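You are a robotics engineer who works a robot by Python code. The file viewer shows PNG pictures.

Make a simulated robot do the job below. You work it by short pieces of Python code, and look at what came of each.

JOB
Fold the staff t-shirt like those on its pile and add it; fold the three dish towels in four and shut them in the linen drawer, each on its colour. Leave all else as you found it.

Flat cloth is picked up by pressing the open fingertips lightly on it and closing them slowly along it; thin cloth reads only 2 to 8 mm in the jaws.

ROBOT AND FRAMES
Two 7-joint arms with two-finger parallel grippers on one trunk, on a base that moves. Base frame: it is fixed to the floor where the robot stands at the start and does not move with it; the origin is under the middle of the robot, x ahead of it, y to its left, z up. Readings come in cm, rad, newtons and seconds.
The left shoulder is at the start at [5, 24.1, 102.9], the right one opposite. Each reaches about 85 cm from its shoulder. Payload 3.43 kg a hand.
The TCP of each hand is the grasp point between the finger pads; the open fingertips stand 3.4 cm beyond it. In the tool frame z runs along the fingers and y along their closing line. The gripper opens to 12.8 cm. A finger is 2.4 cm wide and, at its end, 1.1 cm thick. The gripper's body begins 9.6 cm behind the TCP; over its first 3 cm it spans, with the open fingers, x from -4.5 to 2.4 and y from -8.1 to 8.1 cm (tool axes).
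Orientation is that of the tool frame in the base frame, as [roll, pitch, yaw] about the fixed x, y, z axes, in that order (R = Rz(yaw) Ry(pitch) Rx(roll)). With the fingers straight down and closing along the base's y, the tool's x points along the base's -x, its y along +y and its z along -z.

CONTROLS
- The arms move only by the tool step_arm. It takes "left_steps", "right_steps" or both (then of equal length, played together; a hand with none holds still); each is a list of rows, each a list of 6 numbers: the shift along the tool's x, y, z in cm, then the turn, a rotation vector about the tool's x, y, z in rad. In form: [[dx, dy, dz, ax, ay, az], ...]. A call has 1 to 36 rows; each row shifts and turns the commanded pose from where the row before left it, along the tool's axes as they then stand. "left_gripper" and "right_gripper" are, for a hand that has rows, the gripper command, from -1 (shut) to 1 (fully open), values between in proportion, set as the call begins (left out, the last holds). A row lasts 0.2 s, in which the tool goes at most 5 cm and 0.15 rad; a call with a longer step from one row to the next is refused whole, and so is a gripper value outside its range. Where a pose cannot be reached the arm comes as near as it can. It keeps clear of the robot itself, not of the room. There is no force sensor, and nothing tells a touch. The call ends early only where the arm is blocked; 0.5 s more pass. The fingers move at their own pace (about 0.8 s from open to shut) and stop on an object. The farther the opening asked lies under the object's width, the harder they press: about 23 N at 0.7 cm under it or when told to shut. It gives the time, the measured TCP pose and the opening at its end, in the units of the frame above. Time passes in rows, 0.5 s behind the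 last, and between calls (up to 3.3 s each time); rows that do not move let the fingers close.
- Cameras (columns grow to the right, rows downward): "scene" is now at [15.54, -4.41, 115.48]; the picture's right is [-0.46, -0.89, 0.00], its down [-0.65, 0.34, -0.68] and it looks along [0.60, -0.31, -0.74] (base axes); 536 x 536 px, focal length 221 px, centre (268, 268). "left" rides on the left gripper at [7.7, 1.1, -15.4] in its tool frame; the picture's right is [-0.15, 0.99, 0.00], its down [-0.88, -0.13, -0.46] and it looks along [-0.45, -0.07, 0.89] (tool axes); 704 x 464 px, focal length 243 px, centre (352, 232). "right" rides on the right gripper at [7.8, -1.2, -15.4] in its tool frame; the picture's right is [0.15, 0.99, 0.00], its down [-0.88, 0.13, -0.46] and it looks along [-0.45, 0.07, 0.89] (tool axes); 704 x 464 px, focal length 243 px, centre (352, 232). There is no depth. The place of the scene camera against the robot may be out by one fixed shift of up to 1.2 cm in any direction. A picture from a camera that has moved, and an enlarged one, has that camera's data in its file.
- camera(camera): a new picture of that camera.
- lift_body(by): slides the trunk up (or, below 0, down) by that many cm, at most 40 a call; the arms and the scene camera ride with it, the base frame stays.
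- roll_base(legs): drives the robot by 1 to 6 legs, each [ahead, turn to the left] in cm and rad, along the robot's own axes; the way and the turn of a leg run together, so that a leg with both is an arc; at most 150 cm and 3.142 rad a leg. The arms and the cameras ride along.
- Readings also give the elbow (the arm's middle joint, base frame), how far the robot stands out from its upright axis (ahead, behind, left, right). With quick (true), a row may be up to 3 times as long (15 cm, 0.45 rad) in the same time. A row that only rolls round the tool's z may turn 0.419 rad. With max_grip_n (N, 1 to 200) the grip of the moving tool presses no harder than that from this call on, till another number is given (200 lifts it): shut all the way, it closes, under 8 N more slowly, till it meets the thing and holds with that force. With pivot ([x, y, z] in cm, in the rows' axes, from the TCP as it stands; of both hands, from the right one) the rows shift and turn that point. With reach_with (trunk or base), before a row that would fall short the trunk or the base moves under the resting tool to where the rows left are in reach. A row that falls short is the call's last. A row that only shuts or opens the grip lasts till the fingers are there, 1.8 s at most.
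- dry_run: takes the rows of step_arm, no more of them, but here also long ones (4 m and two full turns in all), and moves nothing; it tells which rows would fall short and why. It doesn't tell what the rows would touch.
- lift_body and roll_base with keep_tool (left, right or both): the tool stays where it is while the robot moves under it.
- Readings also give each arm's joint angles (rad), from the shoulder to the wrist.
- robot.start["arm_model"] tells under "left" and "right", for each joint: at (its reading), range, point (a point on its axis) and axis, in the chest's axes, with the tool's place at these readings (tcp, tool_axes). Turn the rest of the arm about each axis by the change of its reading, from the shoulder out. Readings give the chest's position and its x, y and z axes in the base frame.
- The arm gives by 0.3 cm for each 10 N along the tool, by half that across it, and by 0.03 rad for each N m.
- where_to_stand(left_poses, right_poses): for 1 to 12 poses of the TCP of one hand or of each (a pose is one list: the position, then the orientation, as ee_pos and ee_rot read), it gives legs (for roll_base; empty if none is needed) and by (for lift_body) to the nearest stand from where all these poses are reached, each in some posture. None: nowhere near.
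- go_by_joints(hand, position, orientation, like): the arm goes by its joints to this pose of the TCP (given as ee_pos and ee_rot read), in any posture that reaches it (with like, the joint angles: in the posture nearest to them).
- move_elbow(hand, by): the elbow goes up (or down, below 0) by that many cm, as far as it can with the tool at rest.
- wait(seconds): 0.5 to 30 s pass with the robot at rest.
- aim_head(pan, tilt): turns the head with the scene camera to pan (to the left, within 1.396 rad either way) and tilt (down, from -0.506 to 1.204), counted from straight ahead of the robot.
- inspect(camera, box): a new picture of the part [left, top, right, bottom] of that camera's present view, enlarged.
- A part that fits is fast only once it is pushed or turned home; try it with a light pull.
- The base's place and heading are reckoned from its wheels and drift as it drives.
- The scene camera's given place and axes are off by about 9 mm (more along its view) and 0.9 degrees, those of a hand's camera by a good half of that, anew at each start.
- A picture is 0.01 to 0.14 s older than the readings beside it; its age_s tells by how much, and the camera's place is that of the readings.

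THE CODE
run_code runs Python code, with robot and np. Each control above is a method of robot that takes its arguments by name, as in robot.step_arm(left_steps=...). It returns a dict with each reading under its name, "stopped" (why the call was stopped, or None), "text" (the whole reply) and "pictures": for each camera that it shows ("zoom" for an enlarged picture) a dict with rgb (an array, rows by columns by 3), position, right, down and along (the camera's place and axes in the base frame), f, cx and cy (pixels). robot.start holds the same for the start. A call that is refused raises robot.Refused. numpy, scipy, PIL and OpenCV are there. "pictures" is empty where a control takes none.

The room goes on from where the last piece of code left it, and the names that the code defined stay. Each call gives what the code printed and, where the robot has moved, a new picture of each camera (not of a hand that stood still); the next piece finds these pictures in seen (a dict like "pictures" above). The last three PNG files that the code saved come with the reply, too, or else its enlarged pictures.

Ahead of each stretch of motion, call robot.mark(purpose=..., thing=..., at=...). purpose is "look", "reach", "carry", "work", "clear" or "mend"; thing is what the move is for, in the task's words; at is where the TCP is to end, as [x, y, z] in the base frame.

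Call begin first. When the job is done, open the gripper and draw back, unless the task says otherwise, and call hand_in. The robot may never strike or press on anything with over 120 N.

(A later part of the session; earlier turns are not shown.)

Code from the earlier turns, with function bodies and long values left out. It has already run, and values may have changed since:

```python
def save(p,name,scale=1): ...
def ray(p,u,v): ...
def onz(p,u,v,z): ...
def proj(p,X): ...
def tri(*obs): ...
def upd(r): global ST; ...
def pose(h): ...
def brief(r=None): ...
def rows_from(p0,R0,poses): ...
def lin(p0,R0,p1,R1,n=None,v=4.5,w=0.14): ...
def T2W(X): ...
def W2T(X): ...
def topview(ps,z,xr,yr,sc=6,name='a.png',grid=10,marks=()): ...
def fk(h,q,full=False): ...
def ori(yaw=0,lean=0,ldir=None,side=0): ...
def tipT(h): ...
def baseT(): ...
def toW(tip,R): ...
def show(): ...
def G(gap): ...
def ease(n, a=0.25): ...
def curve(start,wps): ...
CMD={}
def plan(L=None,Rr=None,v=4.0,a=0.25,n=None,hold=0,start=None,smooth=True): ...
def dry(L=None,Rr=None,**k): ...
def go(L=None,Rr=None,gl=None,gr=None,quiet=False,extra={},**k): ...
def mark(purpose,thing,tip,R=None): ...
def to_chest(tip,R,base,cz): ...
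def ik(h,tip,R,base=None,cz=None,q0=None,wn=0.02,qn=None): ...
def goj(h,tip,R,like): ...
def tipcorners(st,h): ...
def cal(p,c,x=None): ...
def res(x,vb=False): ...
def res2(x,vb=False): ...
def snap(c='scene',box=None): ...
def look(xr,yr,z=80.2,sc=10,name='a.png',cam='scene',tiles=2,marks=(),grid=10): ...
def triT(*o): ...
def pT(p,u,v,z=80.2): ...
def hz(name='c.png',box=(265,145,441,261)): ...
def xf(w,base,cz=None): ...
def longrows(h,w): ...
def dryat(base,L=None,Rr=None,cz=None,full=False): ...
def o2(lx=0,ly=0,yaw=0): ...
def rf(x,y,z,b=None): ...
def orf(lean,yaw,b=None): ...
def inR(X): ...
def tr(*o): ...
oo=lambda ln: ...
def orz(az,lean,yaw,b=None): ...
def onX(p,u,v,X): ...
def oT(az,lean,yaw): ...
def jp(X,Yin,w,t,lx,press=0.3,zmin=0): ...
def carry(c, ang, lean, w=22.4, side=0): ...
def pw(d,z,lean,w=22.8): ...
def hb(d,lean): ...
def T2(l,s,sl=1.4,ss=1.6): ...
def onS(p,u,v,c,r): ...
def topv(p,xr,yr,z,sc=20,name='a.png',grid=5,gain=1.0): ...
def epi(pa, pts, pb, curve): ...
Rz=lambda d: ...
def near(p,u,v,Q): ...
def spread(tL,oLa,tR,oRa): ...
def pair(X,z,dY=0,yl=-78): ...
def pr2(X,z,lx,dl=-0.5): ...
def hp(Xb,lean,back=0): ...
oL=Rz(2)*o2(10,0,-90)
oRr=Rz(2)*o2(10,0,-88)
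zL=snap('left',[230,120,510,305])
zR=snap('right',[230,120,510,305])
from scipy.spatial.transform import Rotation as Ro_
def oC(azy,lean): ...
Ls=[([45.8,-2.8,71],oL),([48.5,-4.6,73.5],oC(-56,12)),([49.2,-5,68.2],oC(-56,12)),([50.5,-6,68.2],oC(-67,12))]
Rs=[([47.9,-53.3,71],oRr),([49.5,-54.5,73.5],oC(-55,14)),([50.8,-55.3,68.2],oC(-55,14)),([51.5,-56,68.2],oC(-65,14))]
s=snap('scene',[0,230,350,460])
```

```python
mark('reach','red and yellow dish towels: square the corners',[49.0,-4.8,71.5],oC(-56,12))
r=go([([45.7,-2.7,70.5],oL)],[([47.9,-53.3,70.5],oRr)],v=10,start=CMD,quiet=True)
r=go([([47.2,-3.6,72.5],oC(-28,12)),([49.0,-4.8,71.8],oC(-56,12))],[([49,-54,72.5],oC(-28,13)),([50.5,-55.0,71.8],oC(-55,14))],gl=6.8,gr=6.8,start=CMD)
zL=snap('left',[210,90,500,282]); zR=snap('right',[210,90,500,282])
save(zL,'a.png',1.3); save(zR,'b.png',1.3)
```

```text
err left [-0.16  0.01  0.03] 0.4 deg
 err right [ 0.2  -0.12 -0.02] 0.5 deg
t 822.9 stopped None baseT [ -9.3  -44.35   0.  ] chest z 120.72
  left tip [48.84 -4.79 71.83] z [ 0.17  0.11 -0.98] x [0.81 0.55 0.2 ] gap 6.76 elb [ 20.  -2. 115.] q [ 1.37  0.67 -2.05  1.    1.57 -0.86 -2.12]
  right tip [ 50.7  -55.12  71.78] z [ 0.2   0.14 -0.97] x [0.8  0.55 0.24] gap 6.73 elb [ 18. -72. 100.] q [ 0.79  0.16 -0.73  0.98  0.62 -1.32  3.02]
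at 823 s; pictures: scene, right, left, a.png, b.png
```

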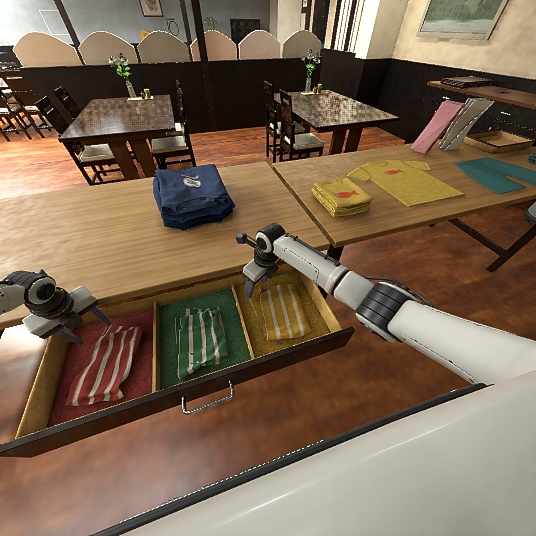

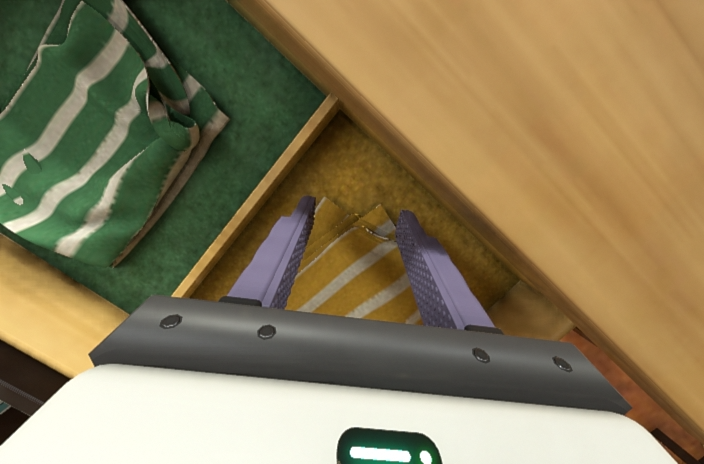

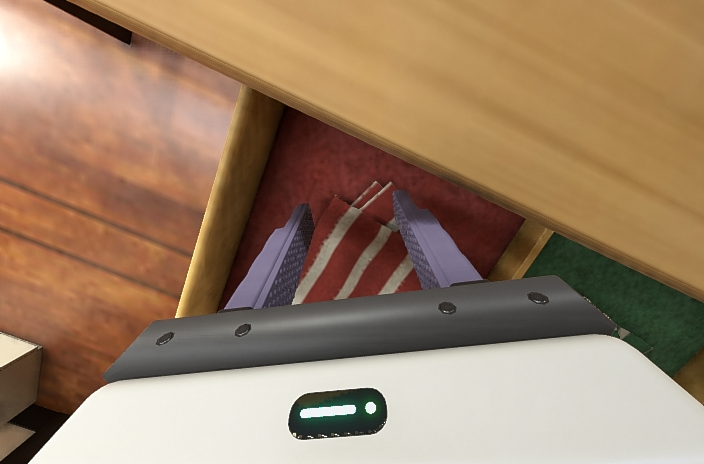

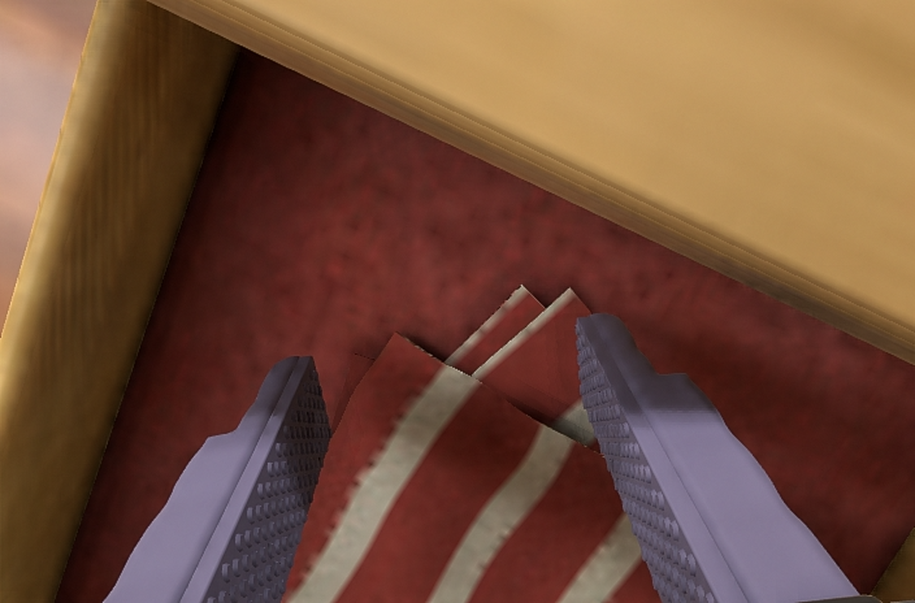

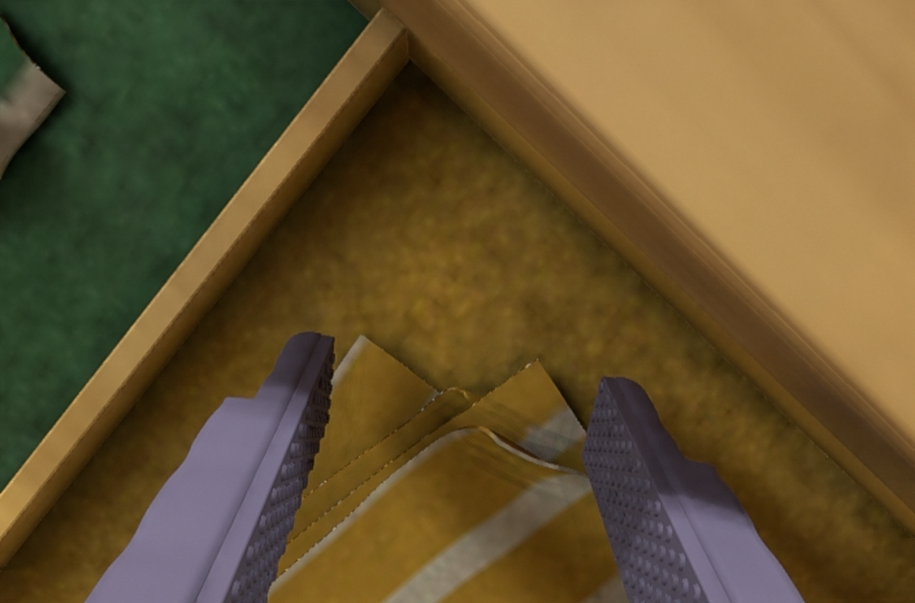

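```python
zL=snap('left',[280,150,430,249]); zR=snap('right',[285,170,435,269])
topv(zL,(42,56),(-13,3),68.5,sc=55,name='a.png',grid=2,gain=1.5)
topv(zR,(43,57),(-64,-48),68.3,sc=55,name='b.png',grid=2,gain=1.5)
save(zR,'c.png',1.4)
```

```text
at 823 s; pictures: a.png, b.png, c.png
```

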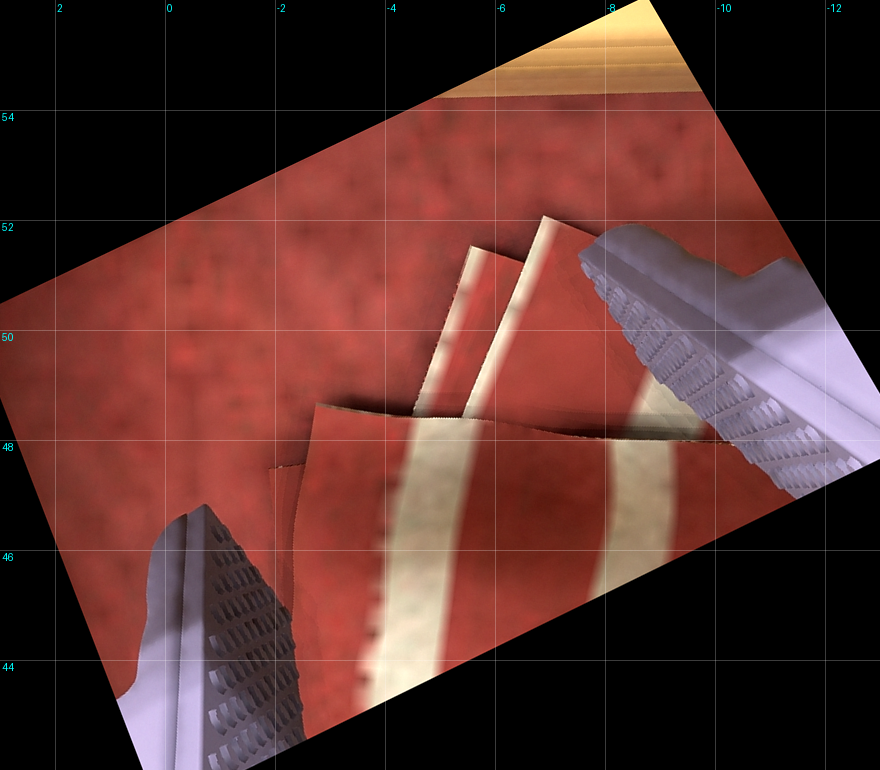

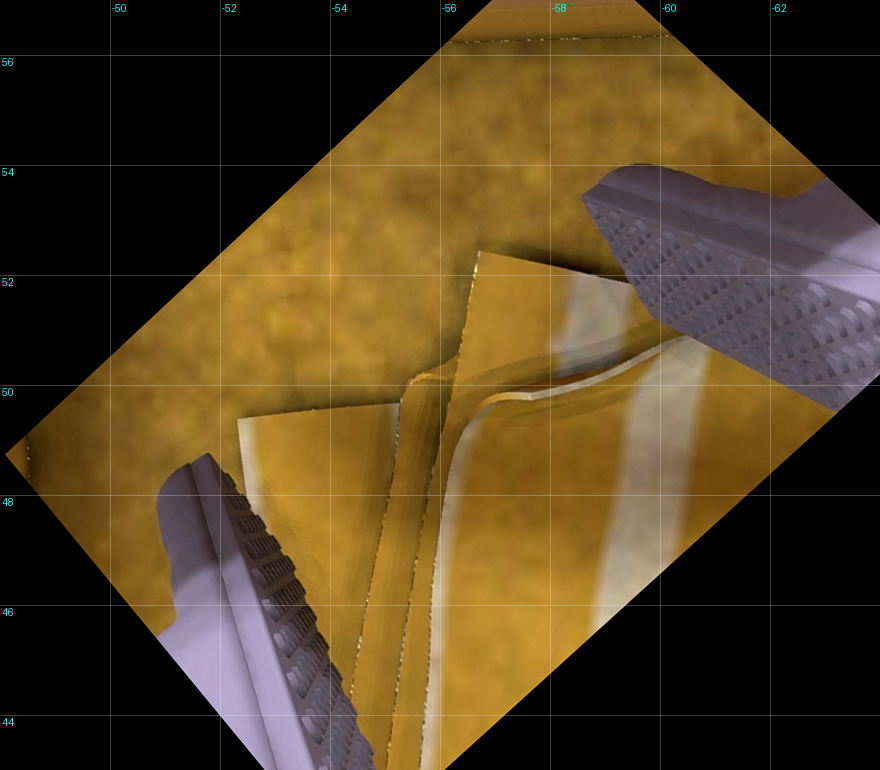

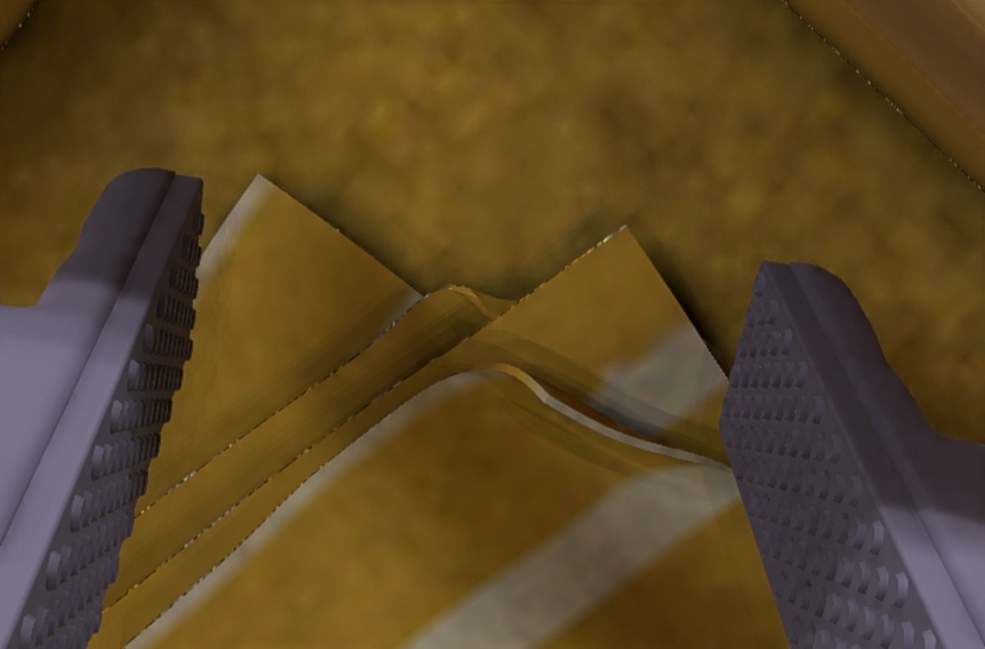

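```python
mark('work','red and yellow dish towels: square the corners',[49.3,-4.5,68.1],oC(-51,9))
r=go([([49.3,-4.5,70],oC(-51,9)),([49.3,-4.5,68.1],oC(-51,9))],[([50.4,-54.7,70],oC(-54,11)),([50.4,-54.7,67.8],oC(-54,11))],gl=5.7,gr=5.5,v=6,start=CMD)
zL=snap('left',[260,130,450,255]); zR=snap('right',[265,150,455,275])
save(zL,'a.png',1.3); save(zR,'b.png',1.3)
```

```text
err left [-0.23  0.06  0.19] 0.2 deg
 err right [0.25 0.06 0.5 ] 0.4 deg
t 823.8 stopped None baseT [ -9.3  -44.35   0.  ] chest z 120.82
  left tip [49.07 -4.44 68.29] z [ 0.12  0.1  -0.99] x [0.77 0.62 0.16] gap 5.66 elb [ 21.  -5. 111.] q [ 1.24  0.56 -1.98  0.73  1.67 -0.88 -2.21]
  right tip [ 50.65 -54.64  68.3 ] z [ 0.16  0.11 -0.98] x [0.79 0.58 0.19] gap 5.54 elb [ 19. -69. 101.] q [ 0.83  0.07 -0.75  0.74  0.61 -1.23  2.94]
at 824 s; pictures: scene, right, left, a.png, b.png
```

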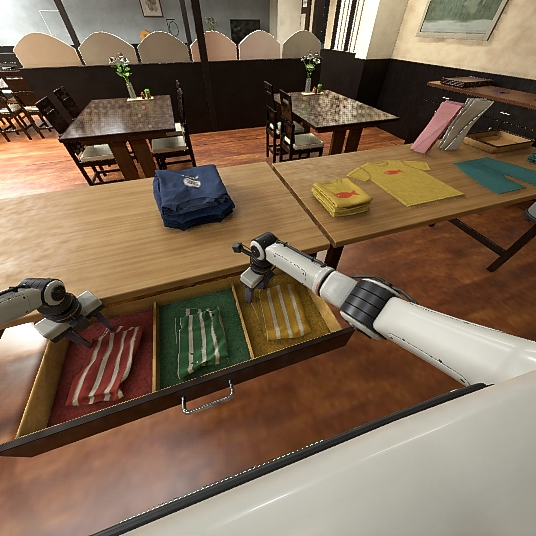

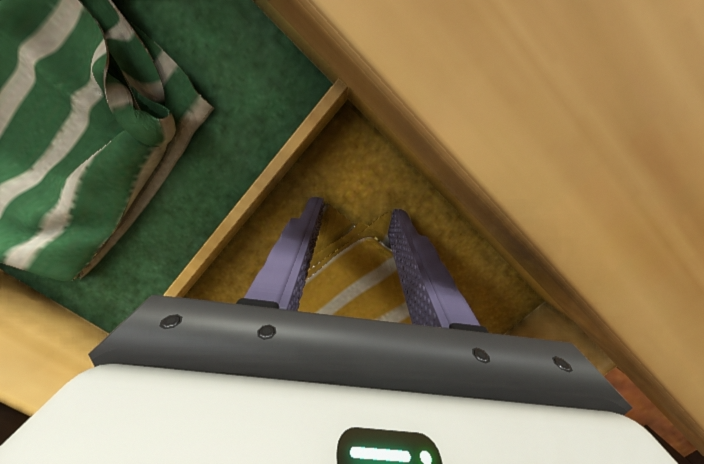

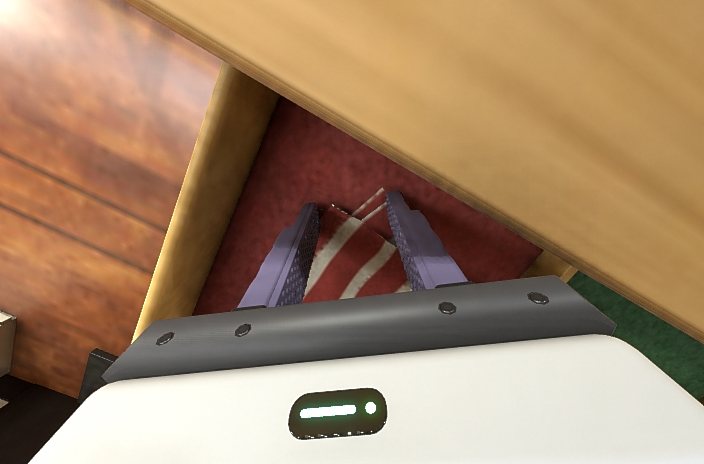

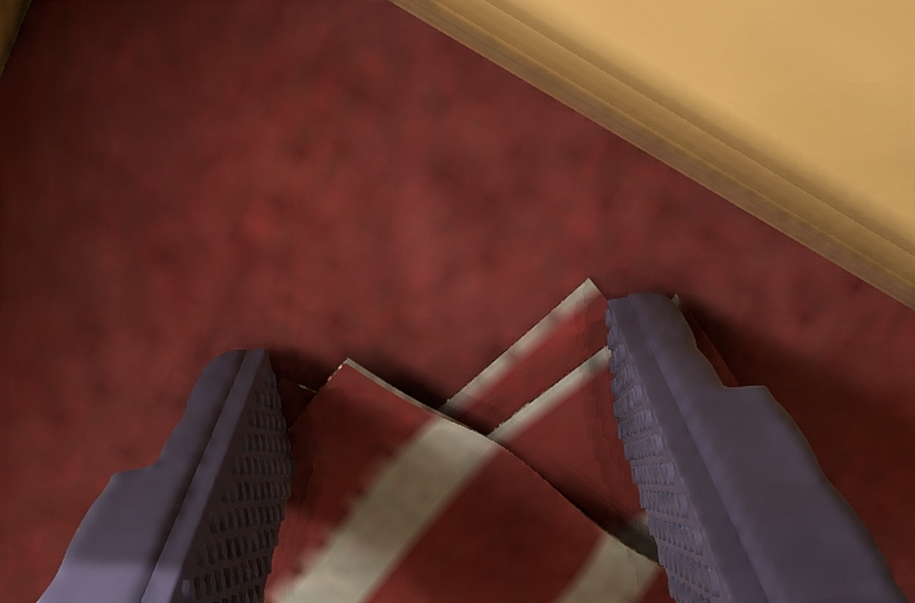

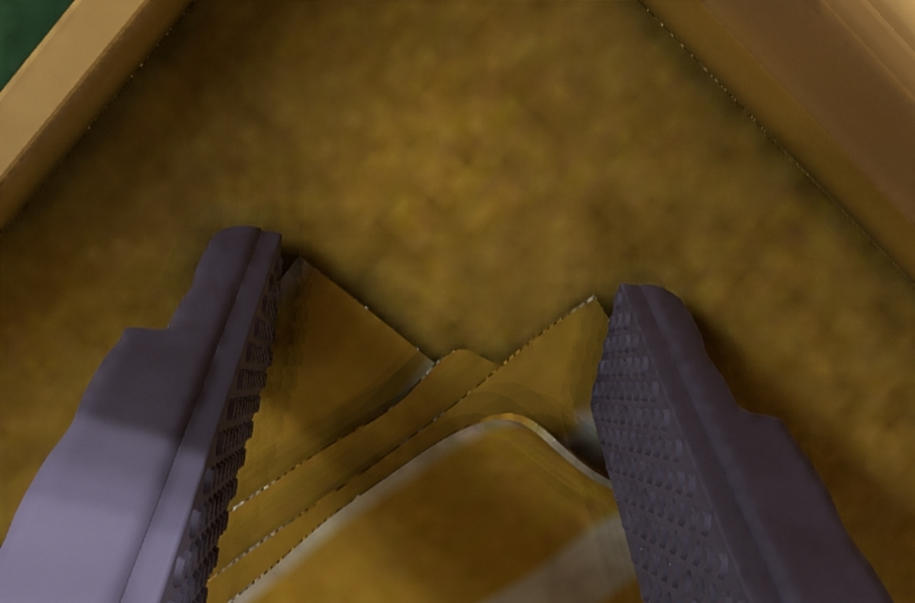

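```python
r=go([([49.4,-4.55,68.05],oC(-60,9))],[([50.4,-54.7,67.9],oC(-56,11))],gl=4.0,gr=3.8,n=3,start=CMD)
zL=snap('left',[260,130,450,255]); zR=snap('right',[265,150,455,275])
save(zL,'a.png',1.3); save(zR,'b.png',1.3)
look((22,60),(-80,8),z=68.6,sc=13,grid=5,name='c.png')
```

```text
err left [0.02 0.08 0.21] 0.2 deg
 err right [ 0.38 -0.16  0.33] 0.6 deg
t 825.3 stopped None baseT [ -9.3  -44.35   0.  ] chest z 120.81
  left tip [49.42 -4.47 68.26] z [ 0.13  0.08 -0.99] x [0.86 0.49 0.16] gap 3.99 elb [ 21.  -5. 111.] q [ 1.23  0.56 -1.95  0.73  1.67 -0.87 -2.4 ]
  right tip [ 50.78 -54.86  68.23] z [ 0.17  0.1  -0.98] x [0.81 0.55 0.2 ] gap 3.6 elb [ 19. -69. 101.] q [ 0.83  0.07 -0.75  0.75  0.59 -1.23  2.97]
at 825 s; pictures: scene, right, left, a.png, b.png, c.png
```

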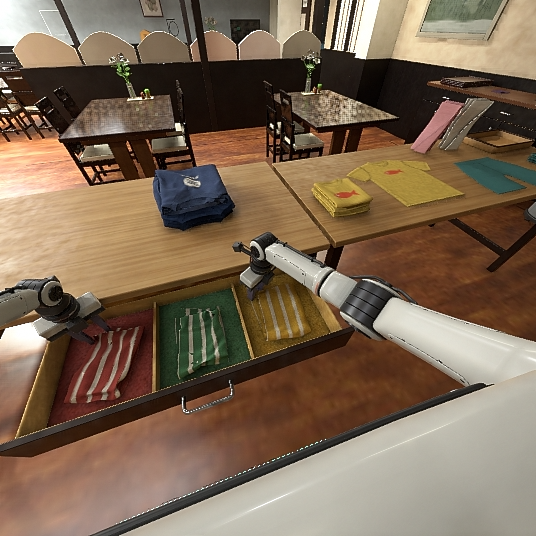

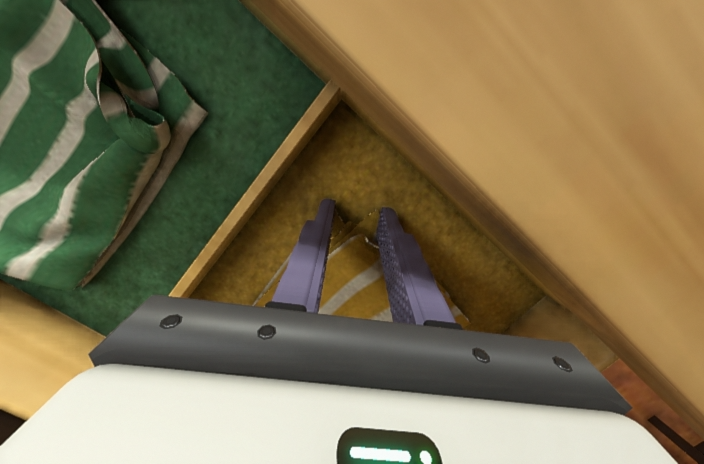

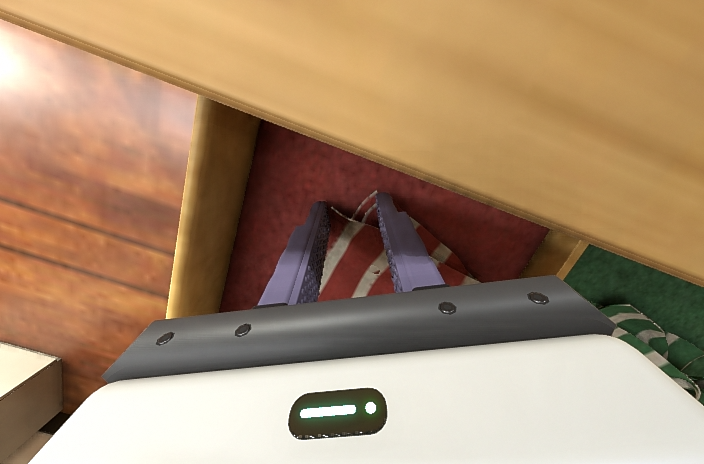

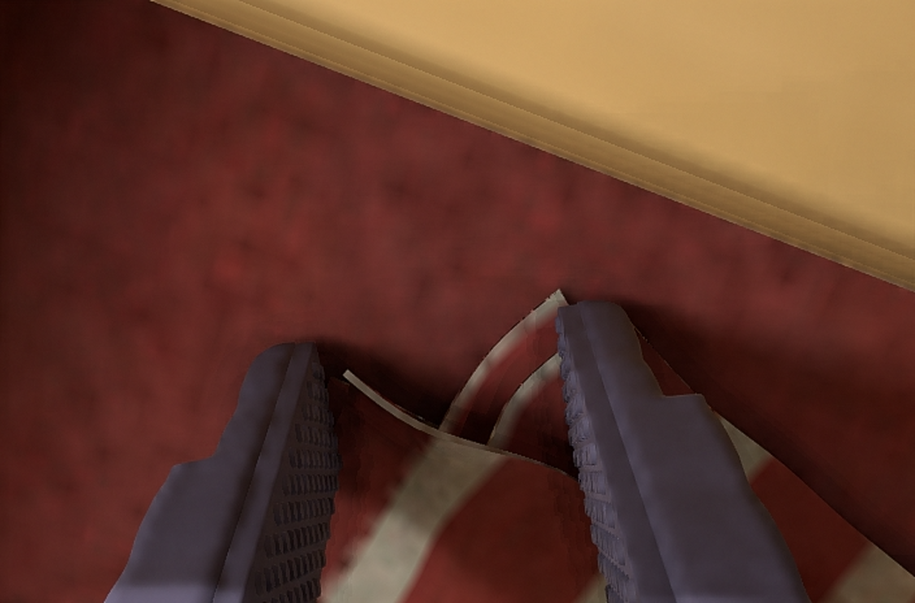

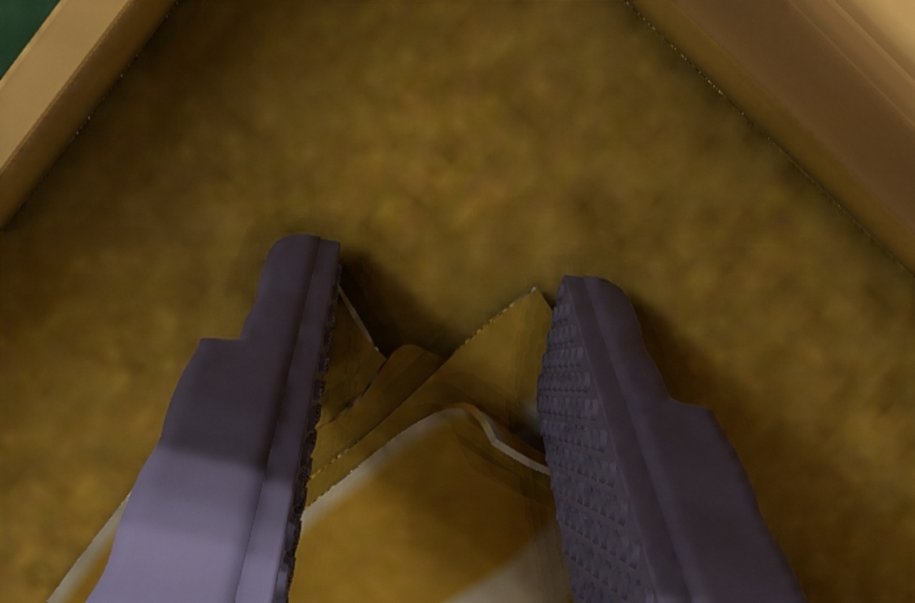

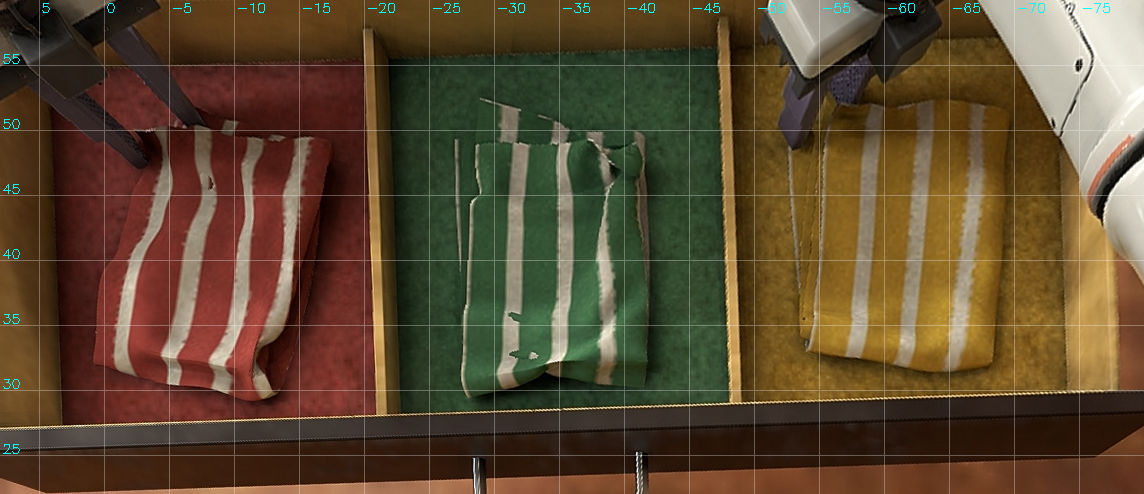

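```python
r=go([([49.7,-4.6,68.05],oC(-71,9))],[([49.9,-54.0,67.9],oC(-56,11))],gl=3.3,n=3,start=CMD,quiet=True)
mark('clear','red and yellow dish towels',[49.2,-4.6,73],oC(-62,10))
r=go([([49.7,-4.6,70],oC(-71,9)),([49.0,-4.6,73],oC(-62,10))],[([49.9,-54.0,70],oC(-56,11)),([49.4,-54.0,73],oC(-48,11))],v=10,start=CMD)
zL=snap('left',[240,130,470,282]); zR=snap('right',[245,150,475,302])
topv(zL,(40,56),(-16,4),68.6,sc=45,name='a.png',grid=2,gain=1.5)
topv(zR,(41,57),(-67,-47),68.4,sc=45,name='b.png',grid=2,gain=1.5)
look((22,60),(-80,8),z=68.6,sc=13,grid=5,name='c.png')
```

```text
err right [ 0.32 -0.04  0.47] 0.5 deg
 err left [-0.02  0.05 -0.07] 0.2 deg
 err right [-0.1   0.11 -0.05] 0.2 deg
t 827.7 stopped None baseT [ -9.3  -44.35   0.  ] chest z 120.7
  left tip [48.98 -4.55 72.93] z [ 0.15  0.08 -0.99] x [0.87 0.46 0.17] gap 3.33 elb [ 19.  -2. 115.] q [ 1.38  0.69 -2.02  0.99  1.62 -0.9  -2.29]
  right tip [ 49.3  -53.89  72.95] z [ 0.14  0.13 -0.98] x [0.73 0.66 0.19] gap 3.82 elb [ 19. -71. 100.] q [ 0.81  0.13 -0.74  0.98  0.64 -1.41  2.91]
at 828 s; pictures: scene, right, left, a.png, b.png, c.png
```

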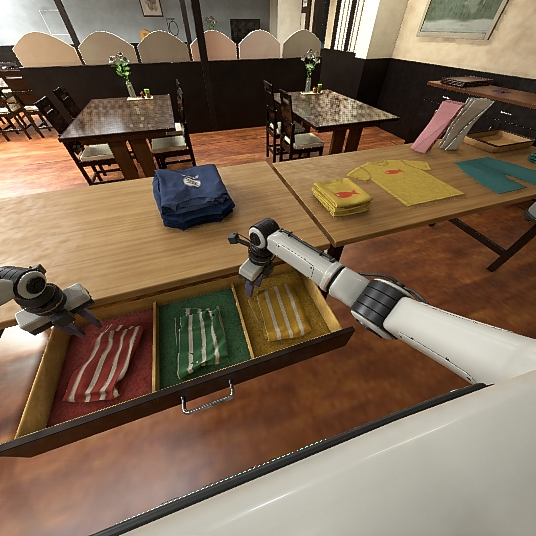

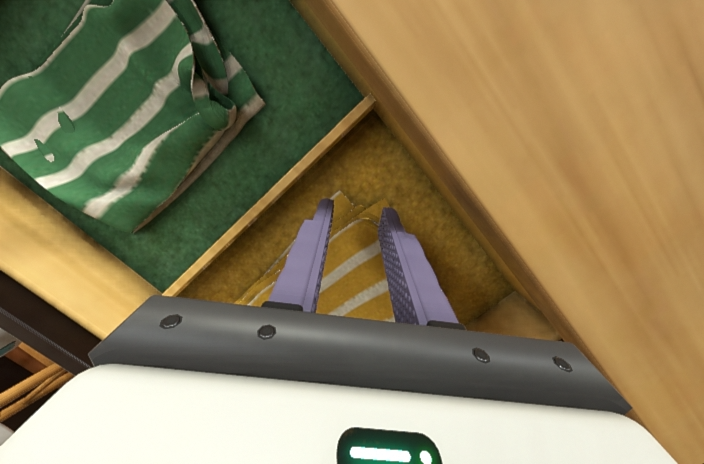

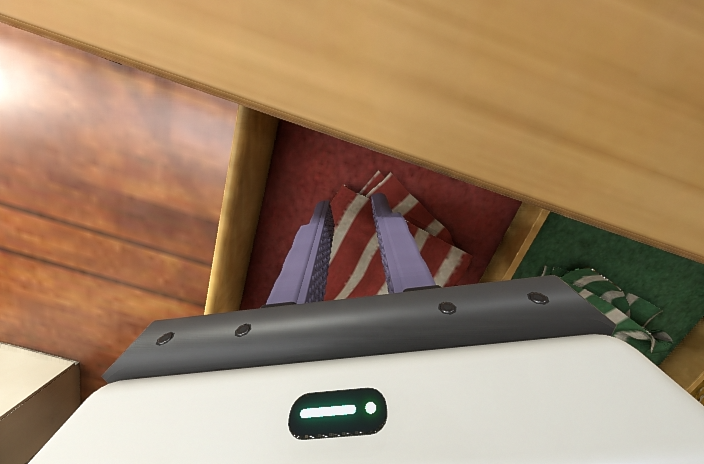

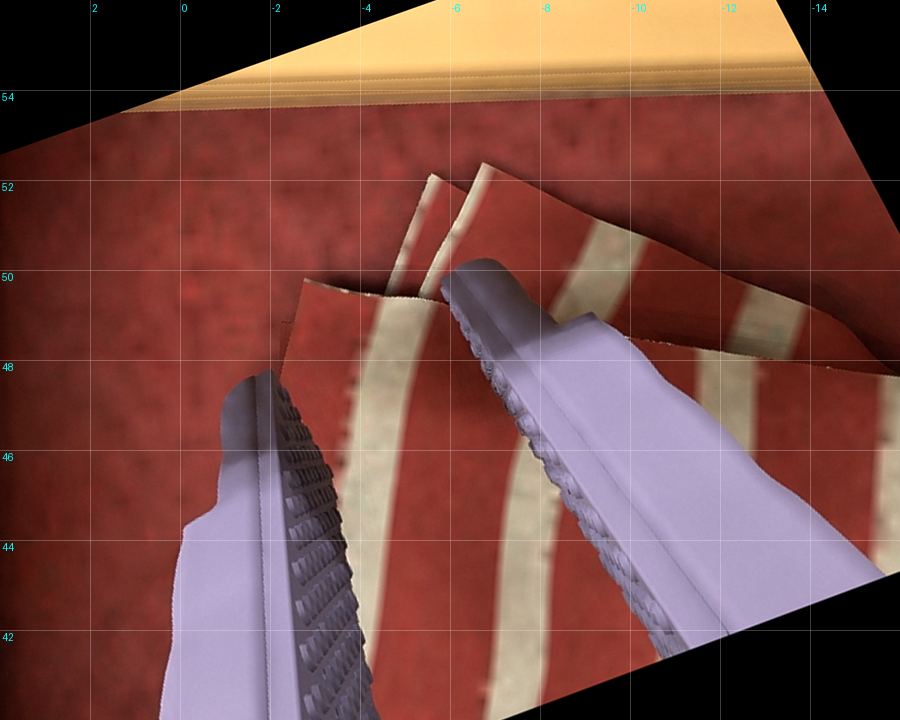

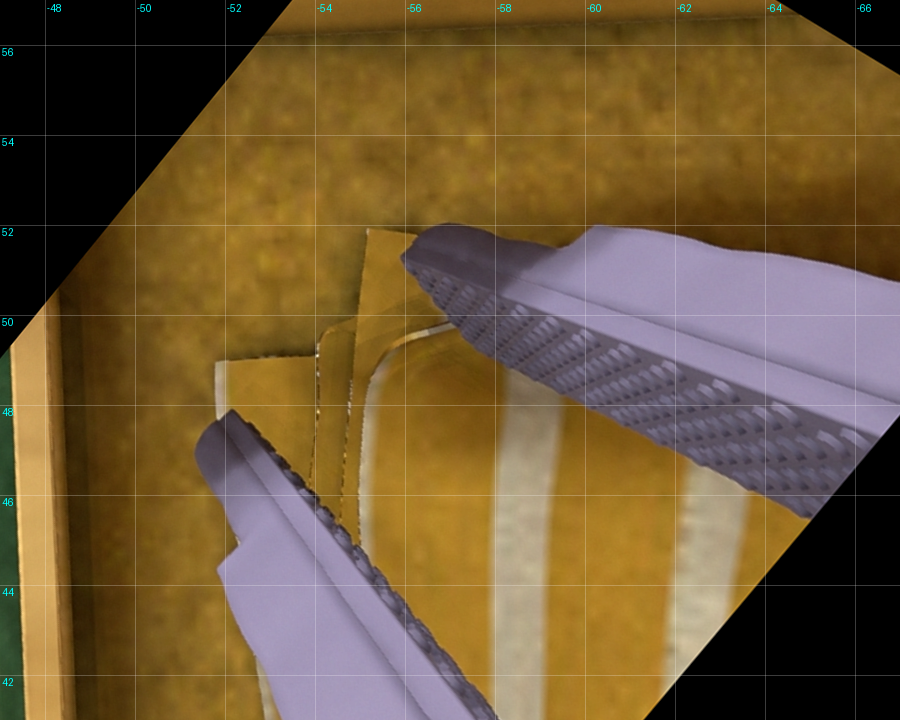

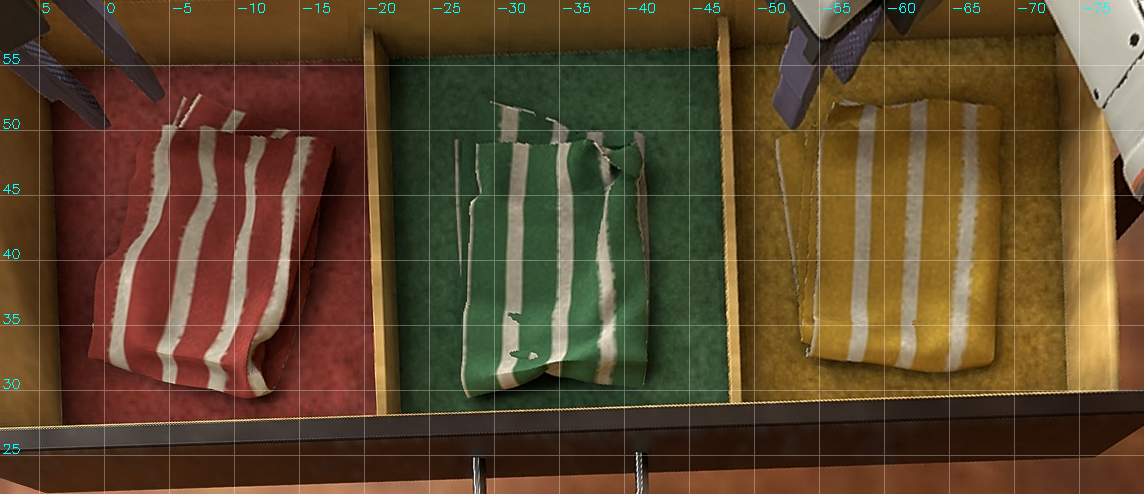

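```python
z1=snap('right',[315,175,425,248]); save(z1,'a.png',1.4)
z2=snap('scene',[235,270,325,360]); save(z2,'b.png',1.6)
z3=snap('scene',[55,300,245,410]); save(z3,'c.png',2.0)
```

```text
at 828 s; pictures: a.png, b.png, c.png
```

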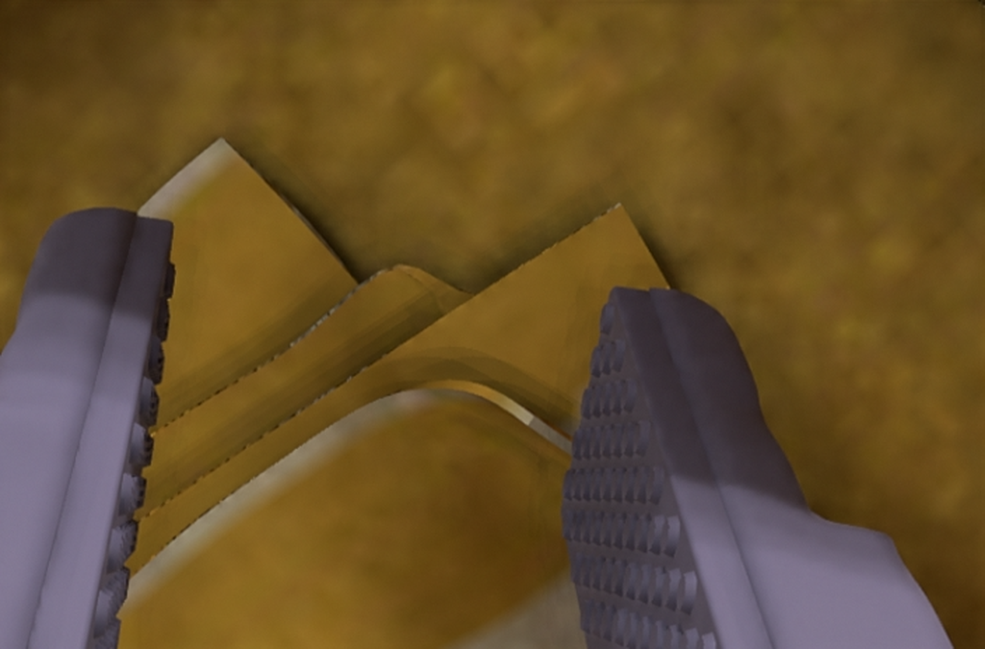

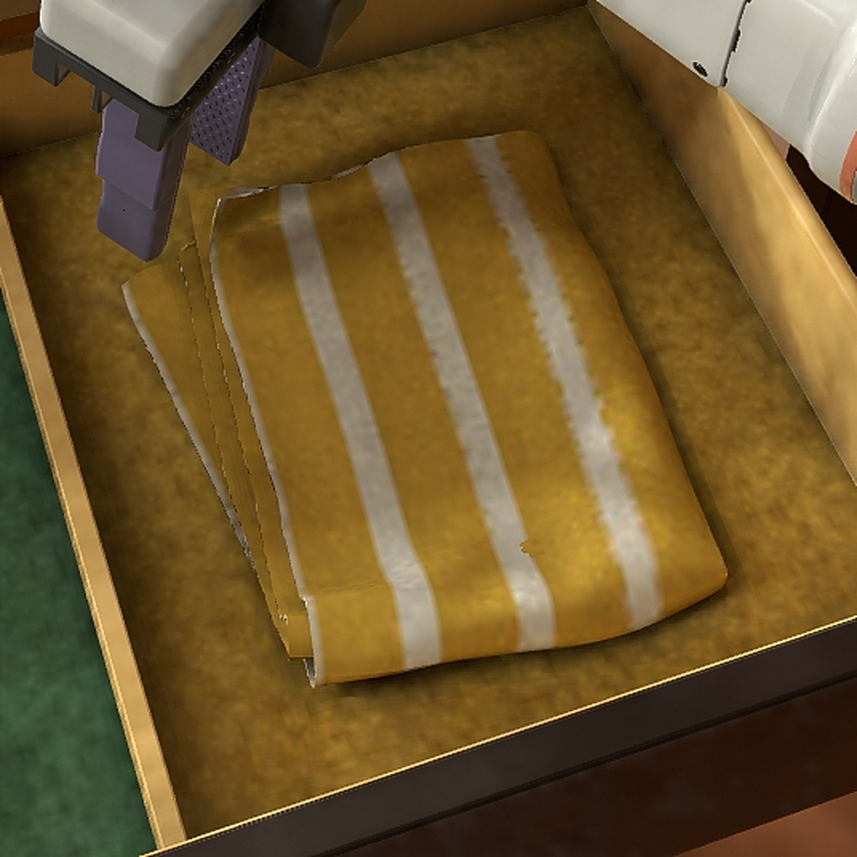

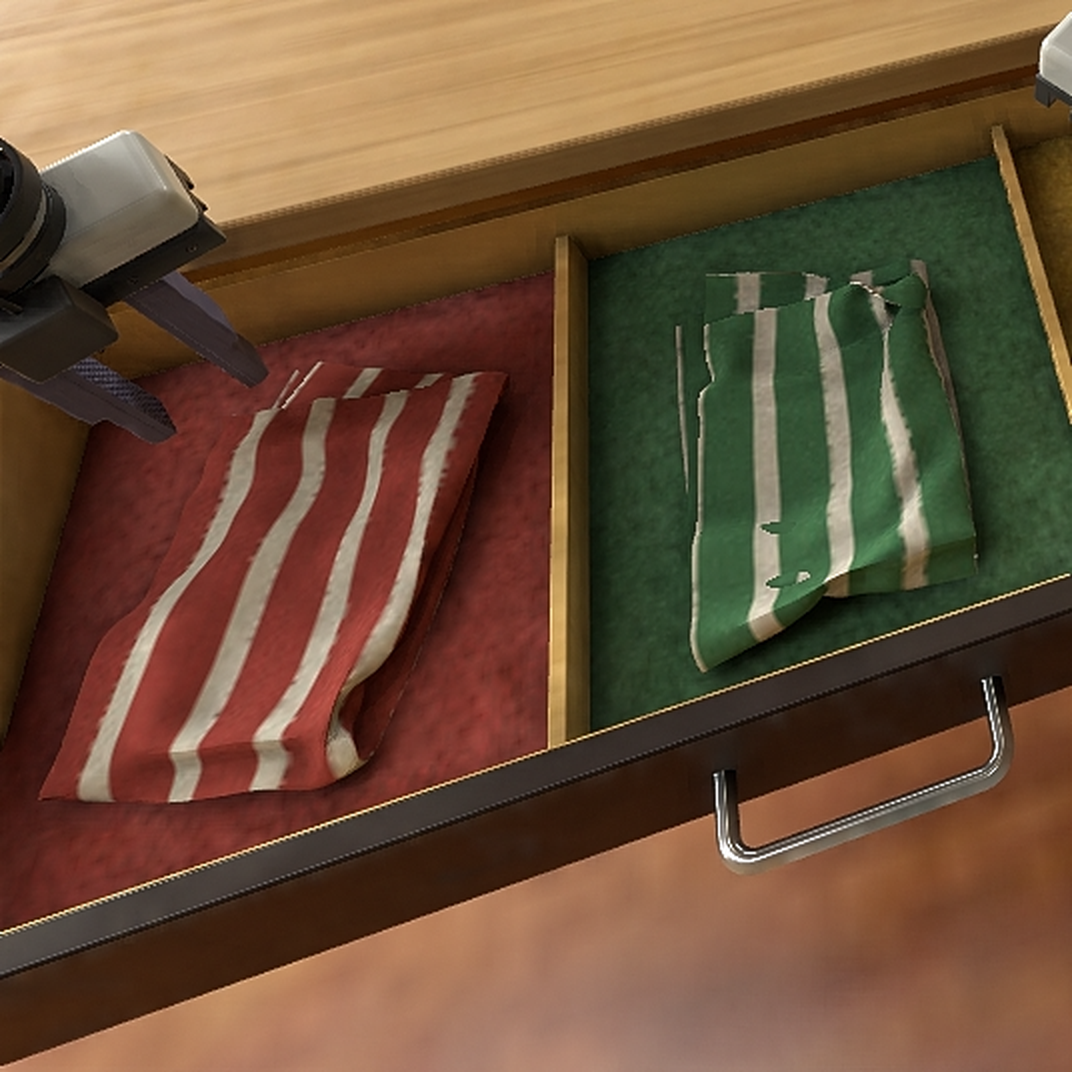

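```python
mark('work','red dish towel: square the corners',[50.2,-4.55,68.05],oC(-55,9))
Ls=[([50.0,-4.55,71.5],oC(-57,9)),([50.2,-4.55,69.6],oC(-55,9)),([50.2,-4.55,68.05],oC(-55,9))]
Rs=[([46.5,-54.5,80],oC(-30,10)),([40,-58,88],o2(5,0,-90)),([36,-61,93],o2(2,0,-70))]
print(dry(Ls,Rs,start=CMD))
r=go(Ls,Rs,gl=5.1,gr=12.8,start=CMD)
zL=snap('left',[260,130,450,255]); save(zL,'a.png',1.3)
```

```text
11 rows: every row is in reach
True
 err left [0.04 0.05 0.15] 0.0 deg
 err right [ 0.15 -0.12  0.07] 0.3 deg
t 830.3 stopped None baseT [ -9.3  -44.35   0.  ] chest z 120.74
  left tip [50.24 -4.5  68.2 ] z [ 0.13  0.09 -0.99] x [0.81 0.57 0.16] gap 5.11 elb [ 21.  -6. 111.] q [ 1.23  0.52 -1.95  0.65  1.71 -0.89 -2.35]
  right tip [ 36.15 -61.12  93.07] z [ 0.03  0.   -1.  ] x [-0.34  0.94 -0.01] gap 12.76 elb [ 20. -86. 112.] q [ 1.18  0.65 -1.09  1.83  1.29 -1.84  2.29]
at 830 s; pictures: scene, right, left, a.png
```

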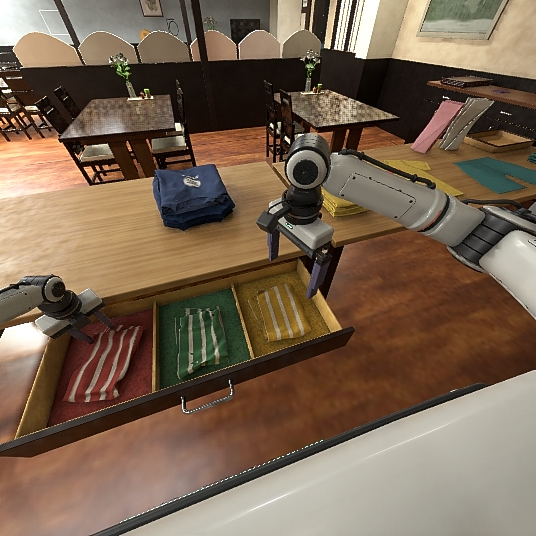

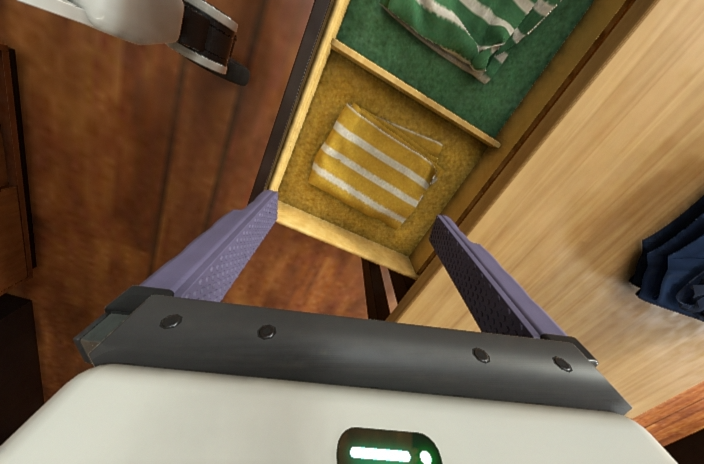

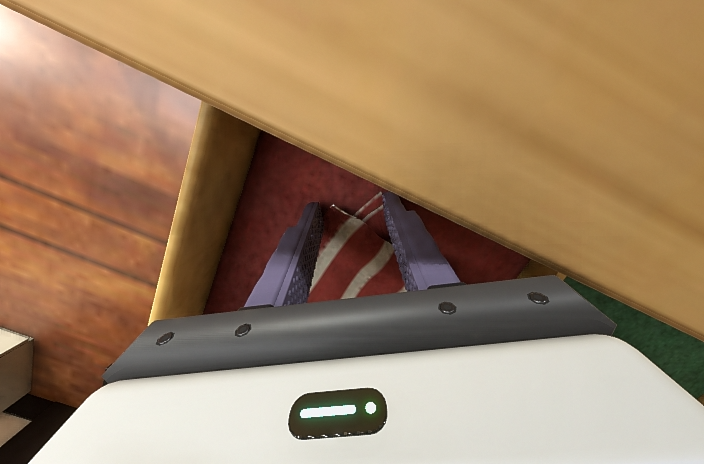

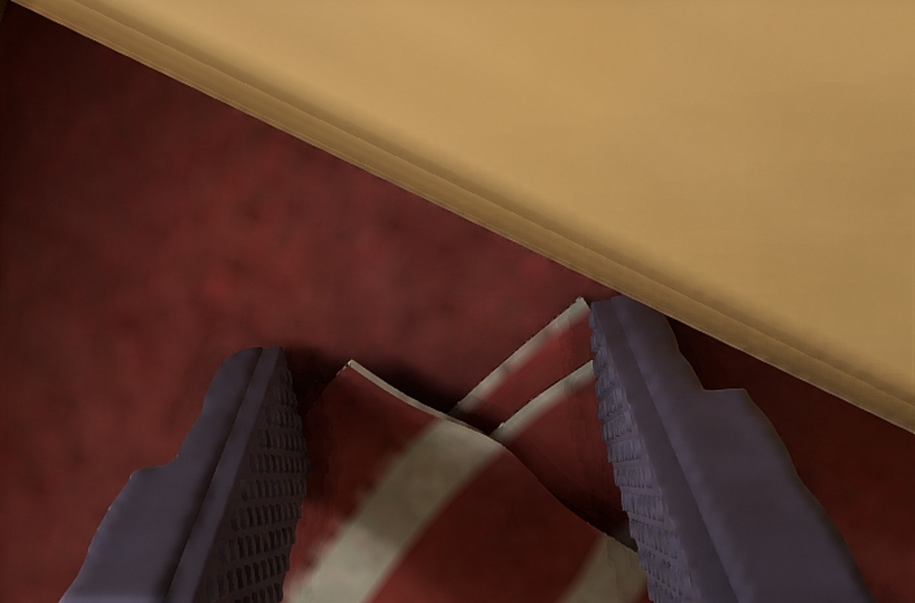

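```python
r=go([([50.05,-3.3,68.0],oC(-44,9))],None,gl=2.4,n=3,start=CMD)
zL=snap('left',[260,130,450,255]); save(zL,'a.png',1.3)
z3=snap('scene',[45,300,175,420]); save(z3,'c.png',1.6)
```

```text
err left [-0.02 -0.14  0.28] 0.3 deg
t 831.4 stopped None baseT [ -9.3  -44.35   0.  ] chest z 120.73
  left tip [50.03 -3.44 68.28] z [ 0.11  0.11 -0.99] x [0.69 0.71 0.16] gap 2.15 elb [ 21.  -7. 110.] q [ 1.22  0.5  -1.94  0.58  1.71 -0.92 -2.2 ]
  right tip [ 36.16 -61.13  93.06] z [ 0.03  0.   -1.  ] x [-0.34  0.94 -0.01] gap 12.76 elb [ 20. -86. 112.] q [ 1.18  0.65 -1.09  1.82  1.29 -1.85  2.29]
at 831 s; pictures: scene, left, a.png, c.png
```

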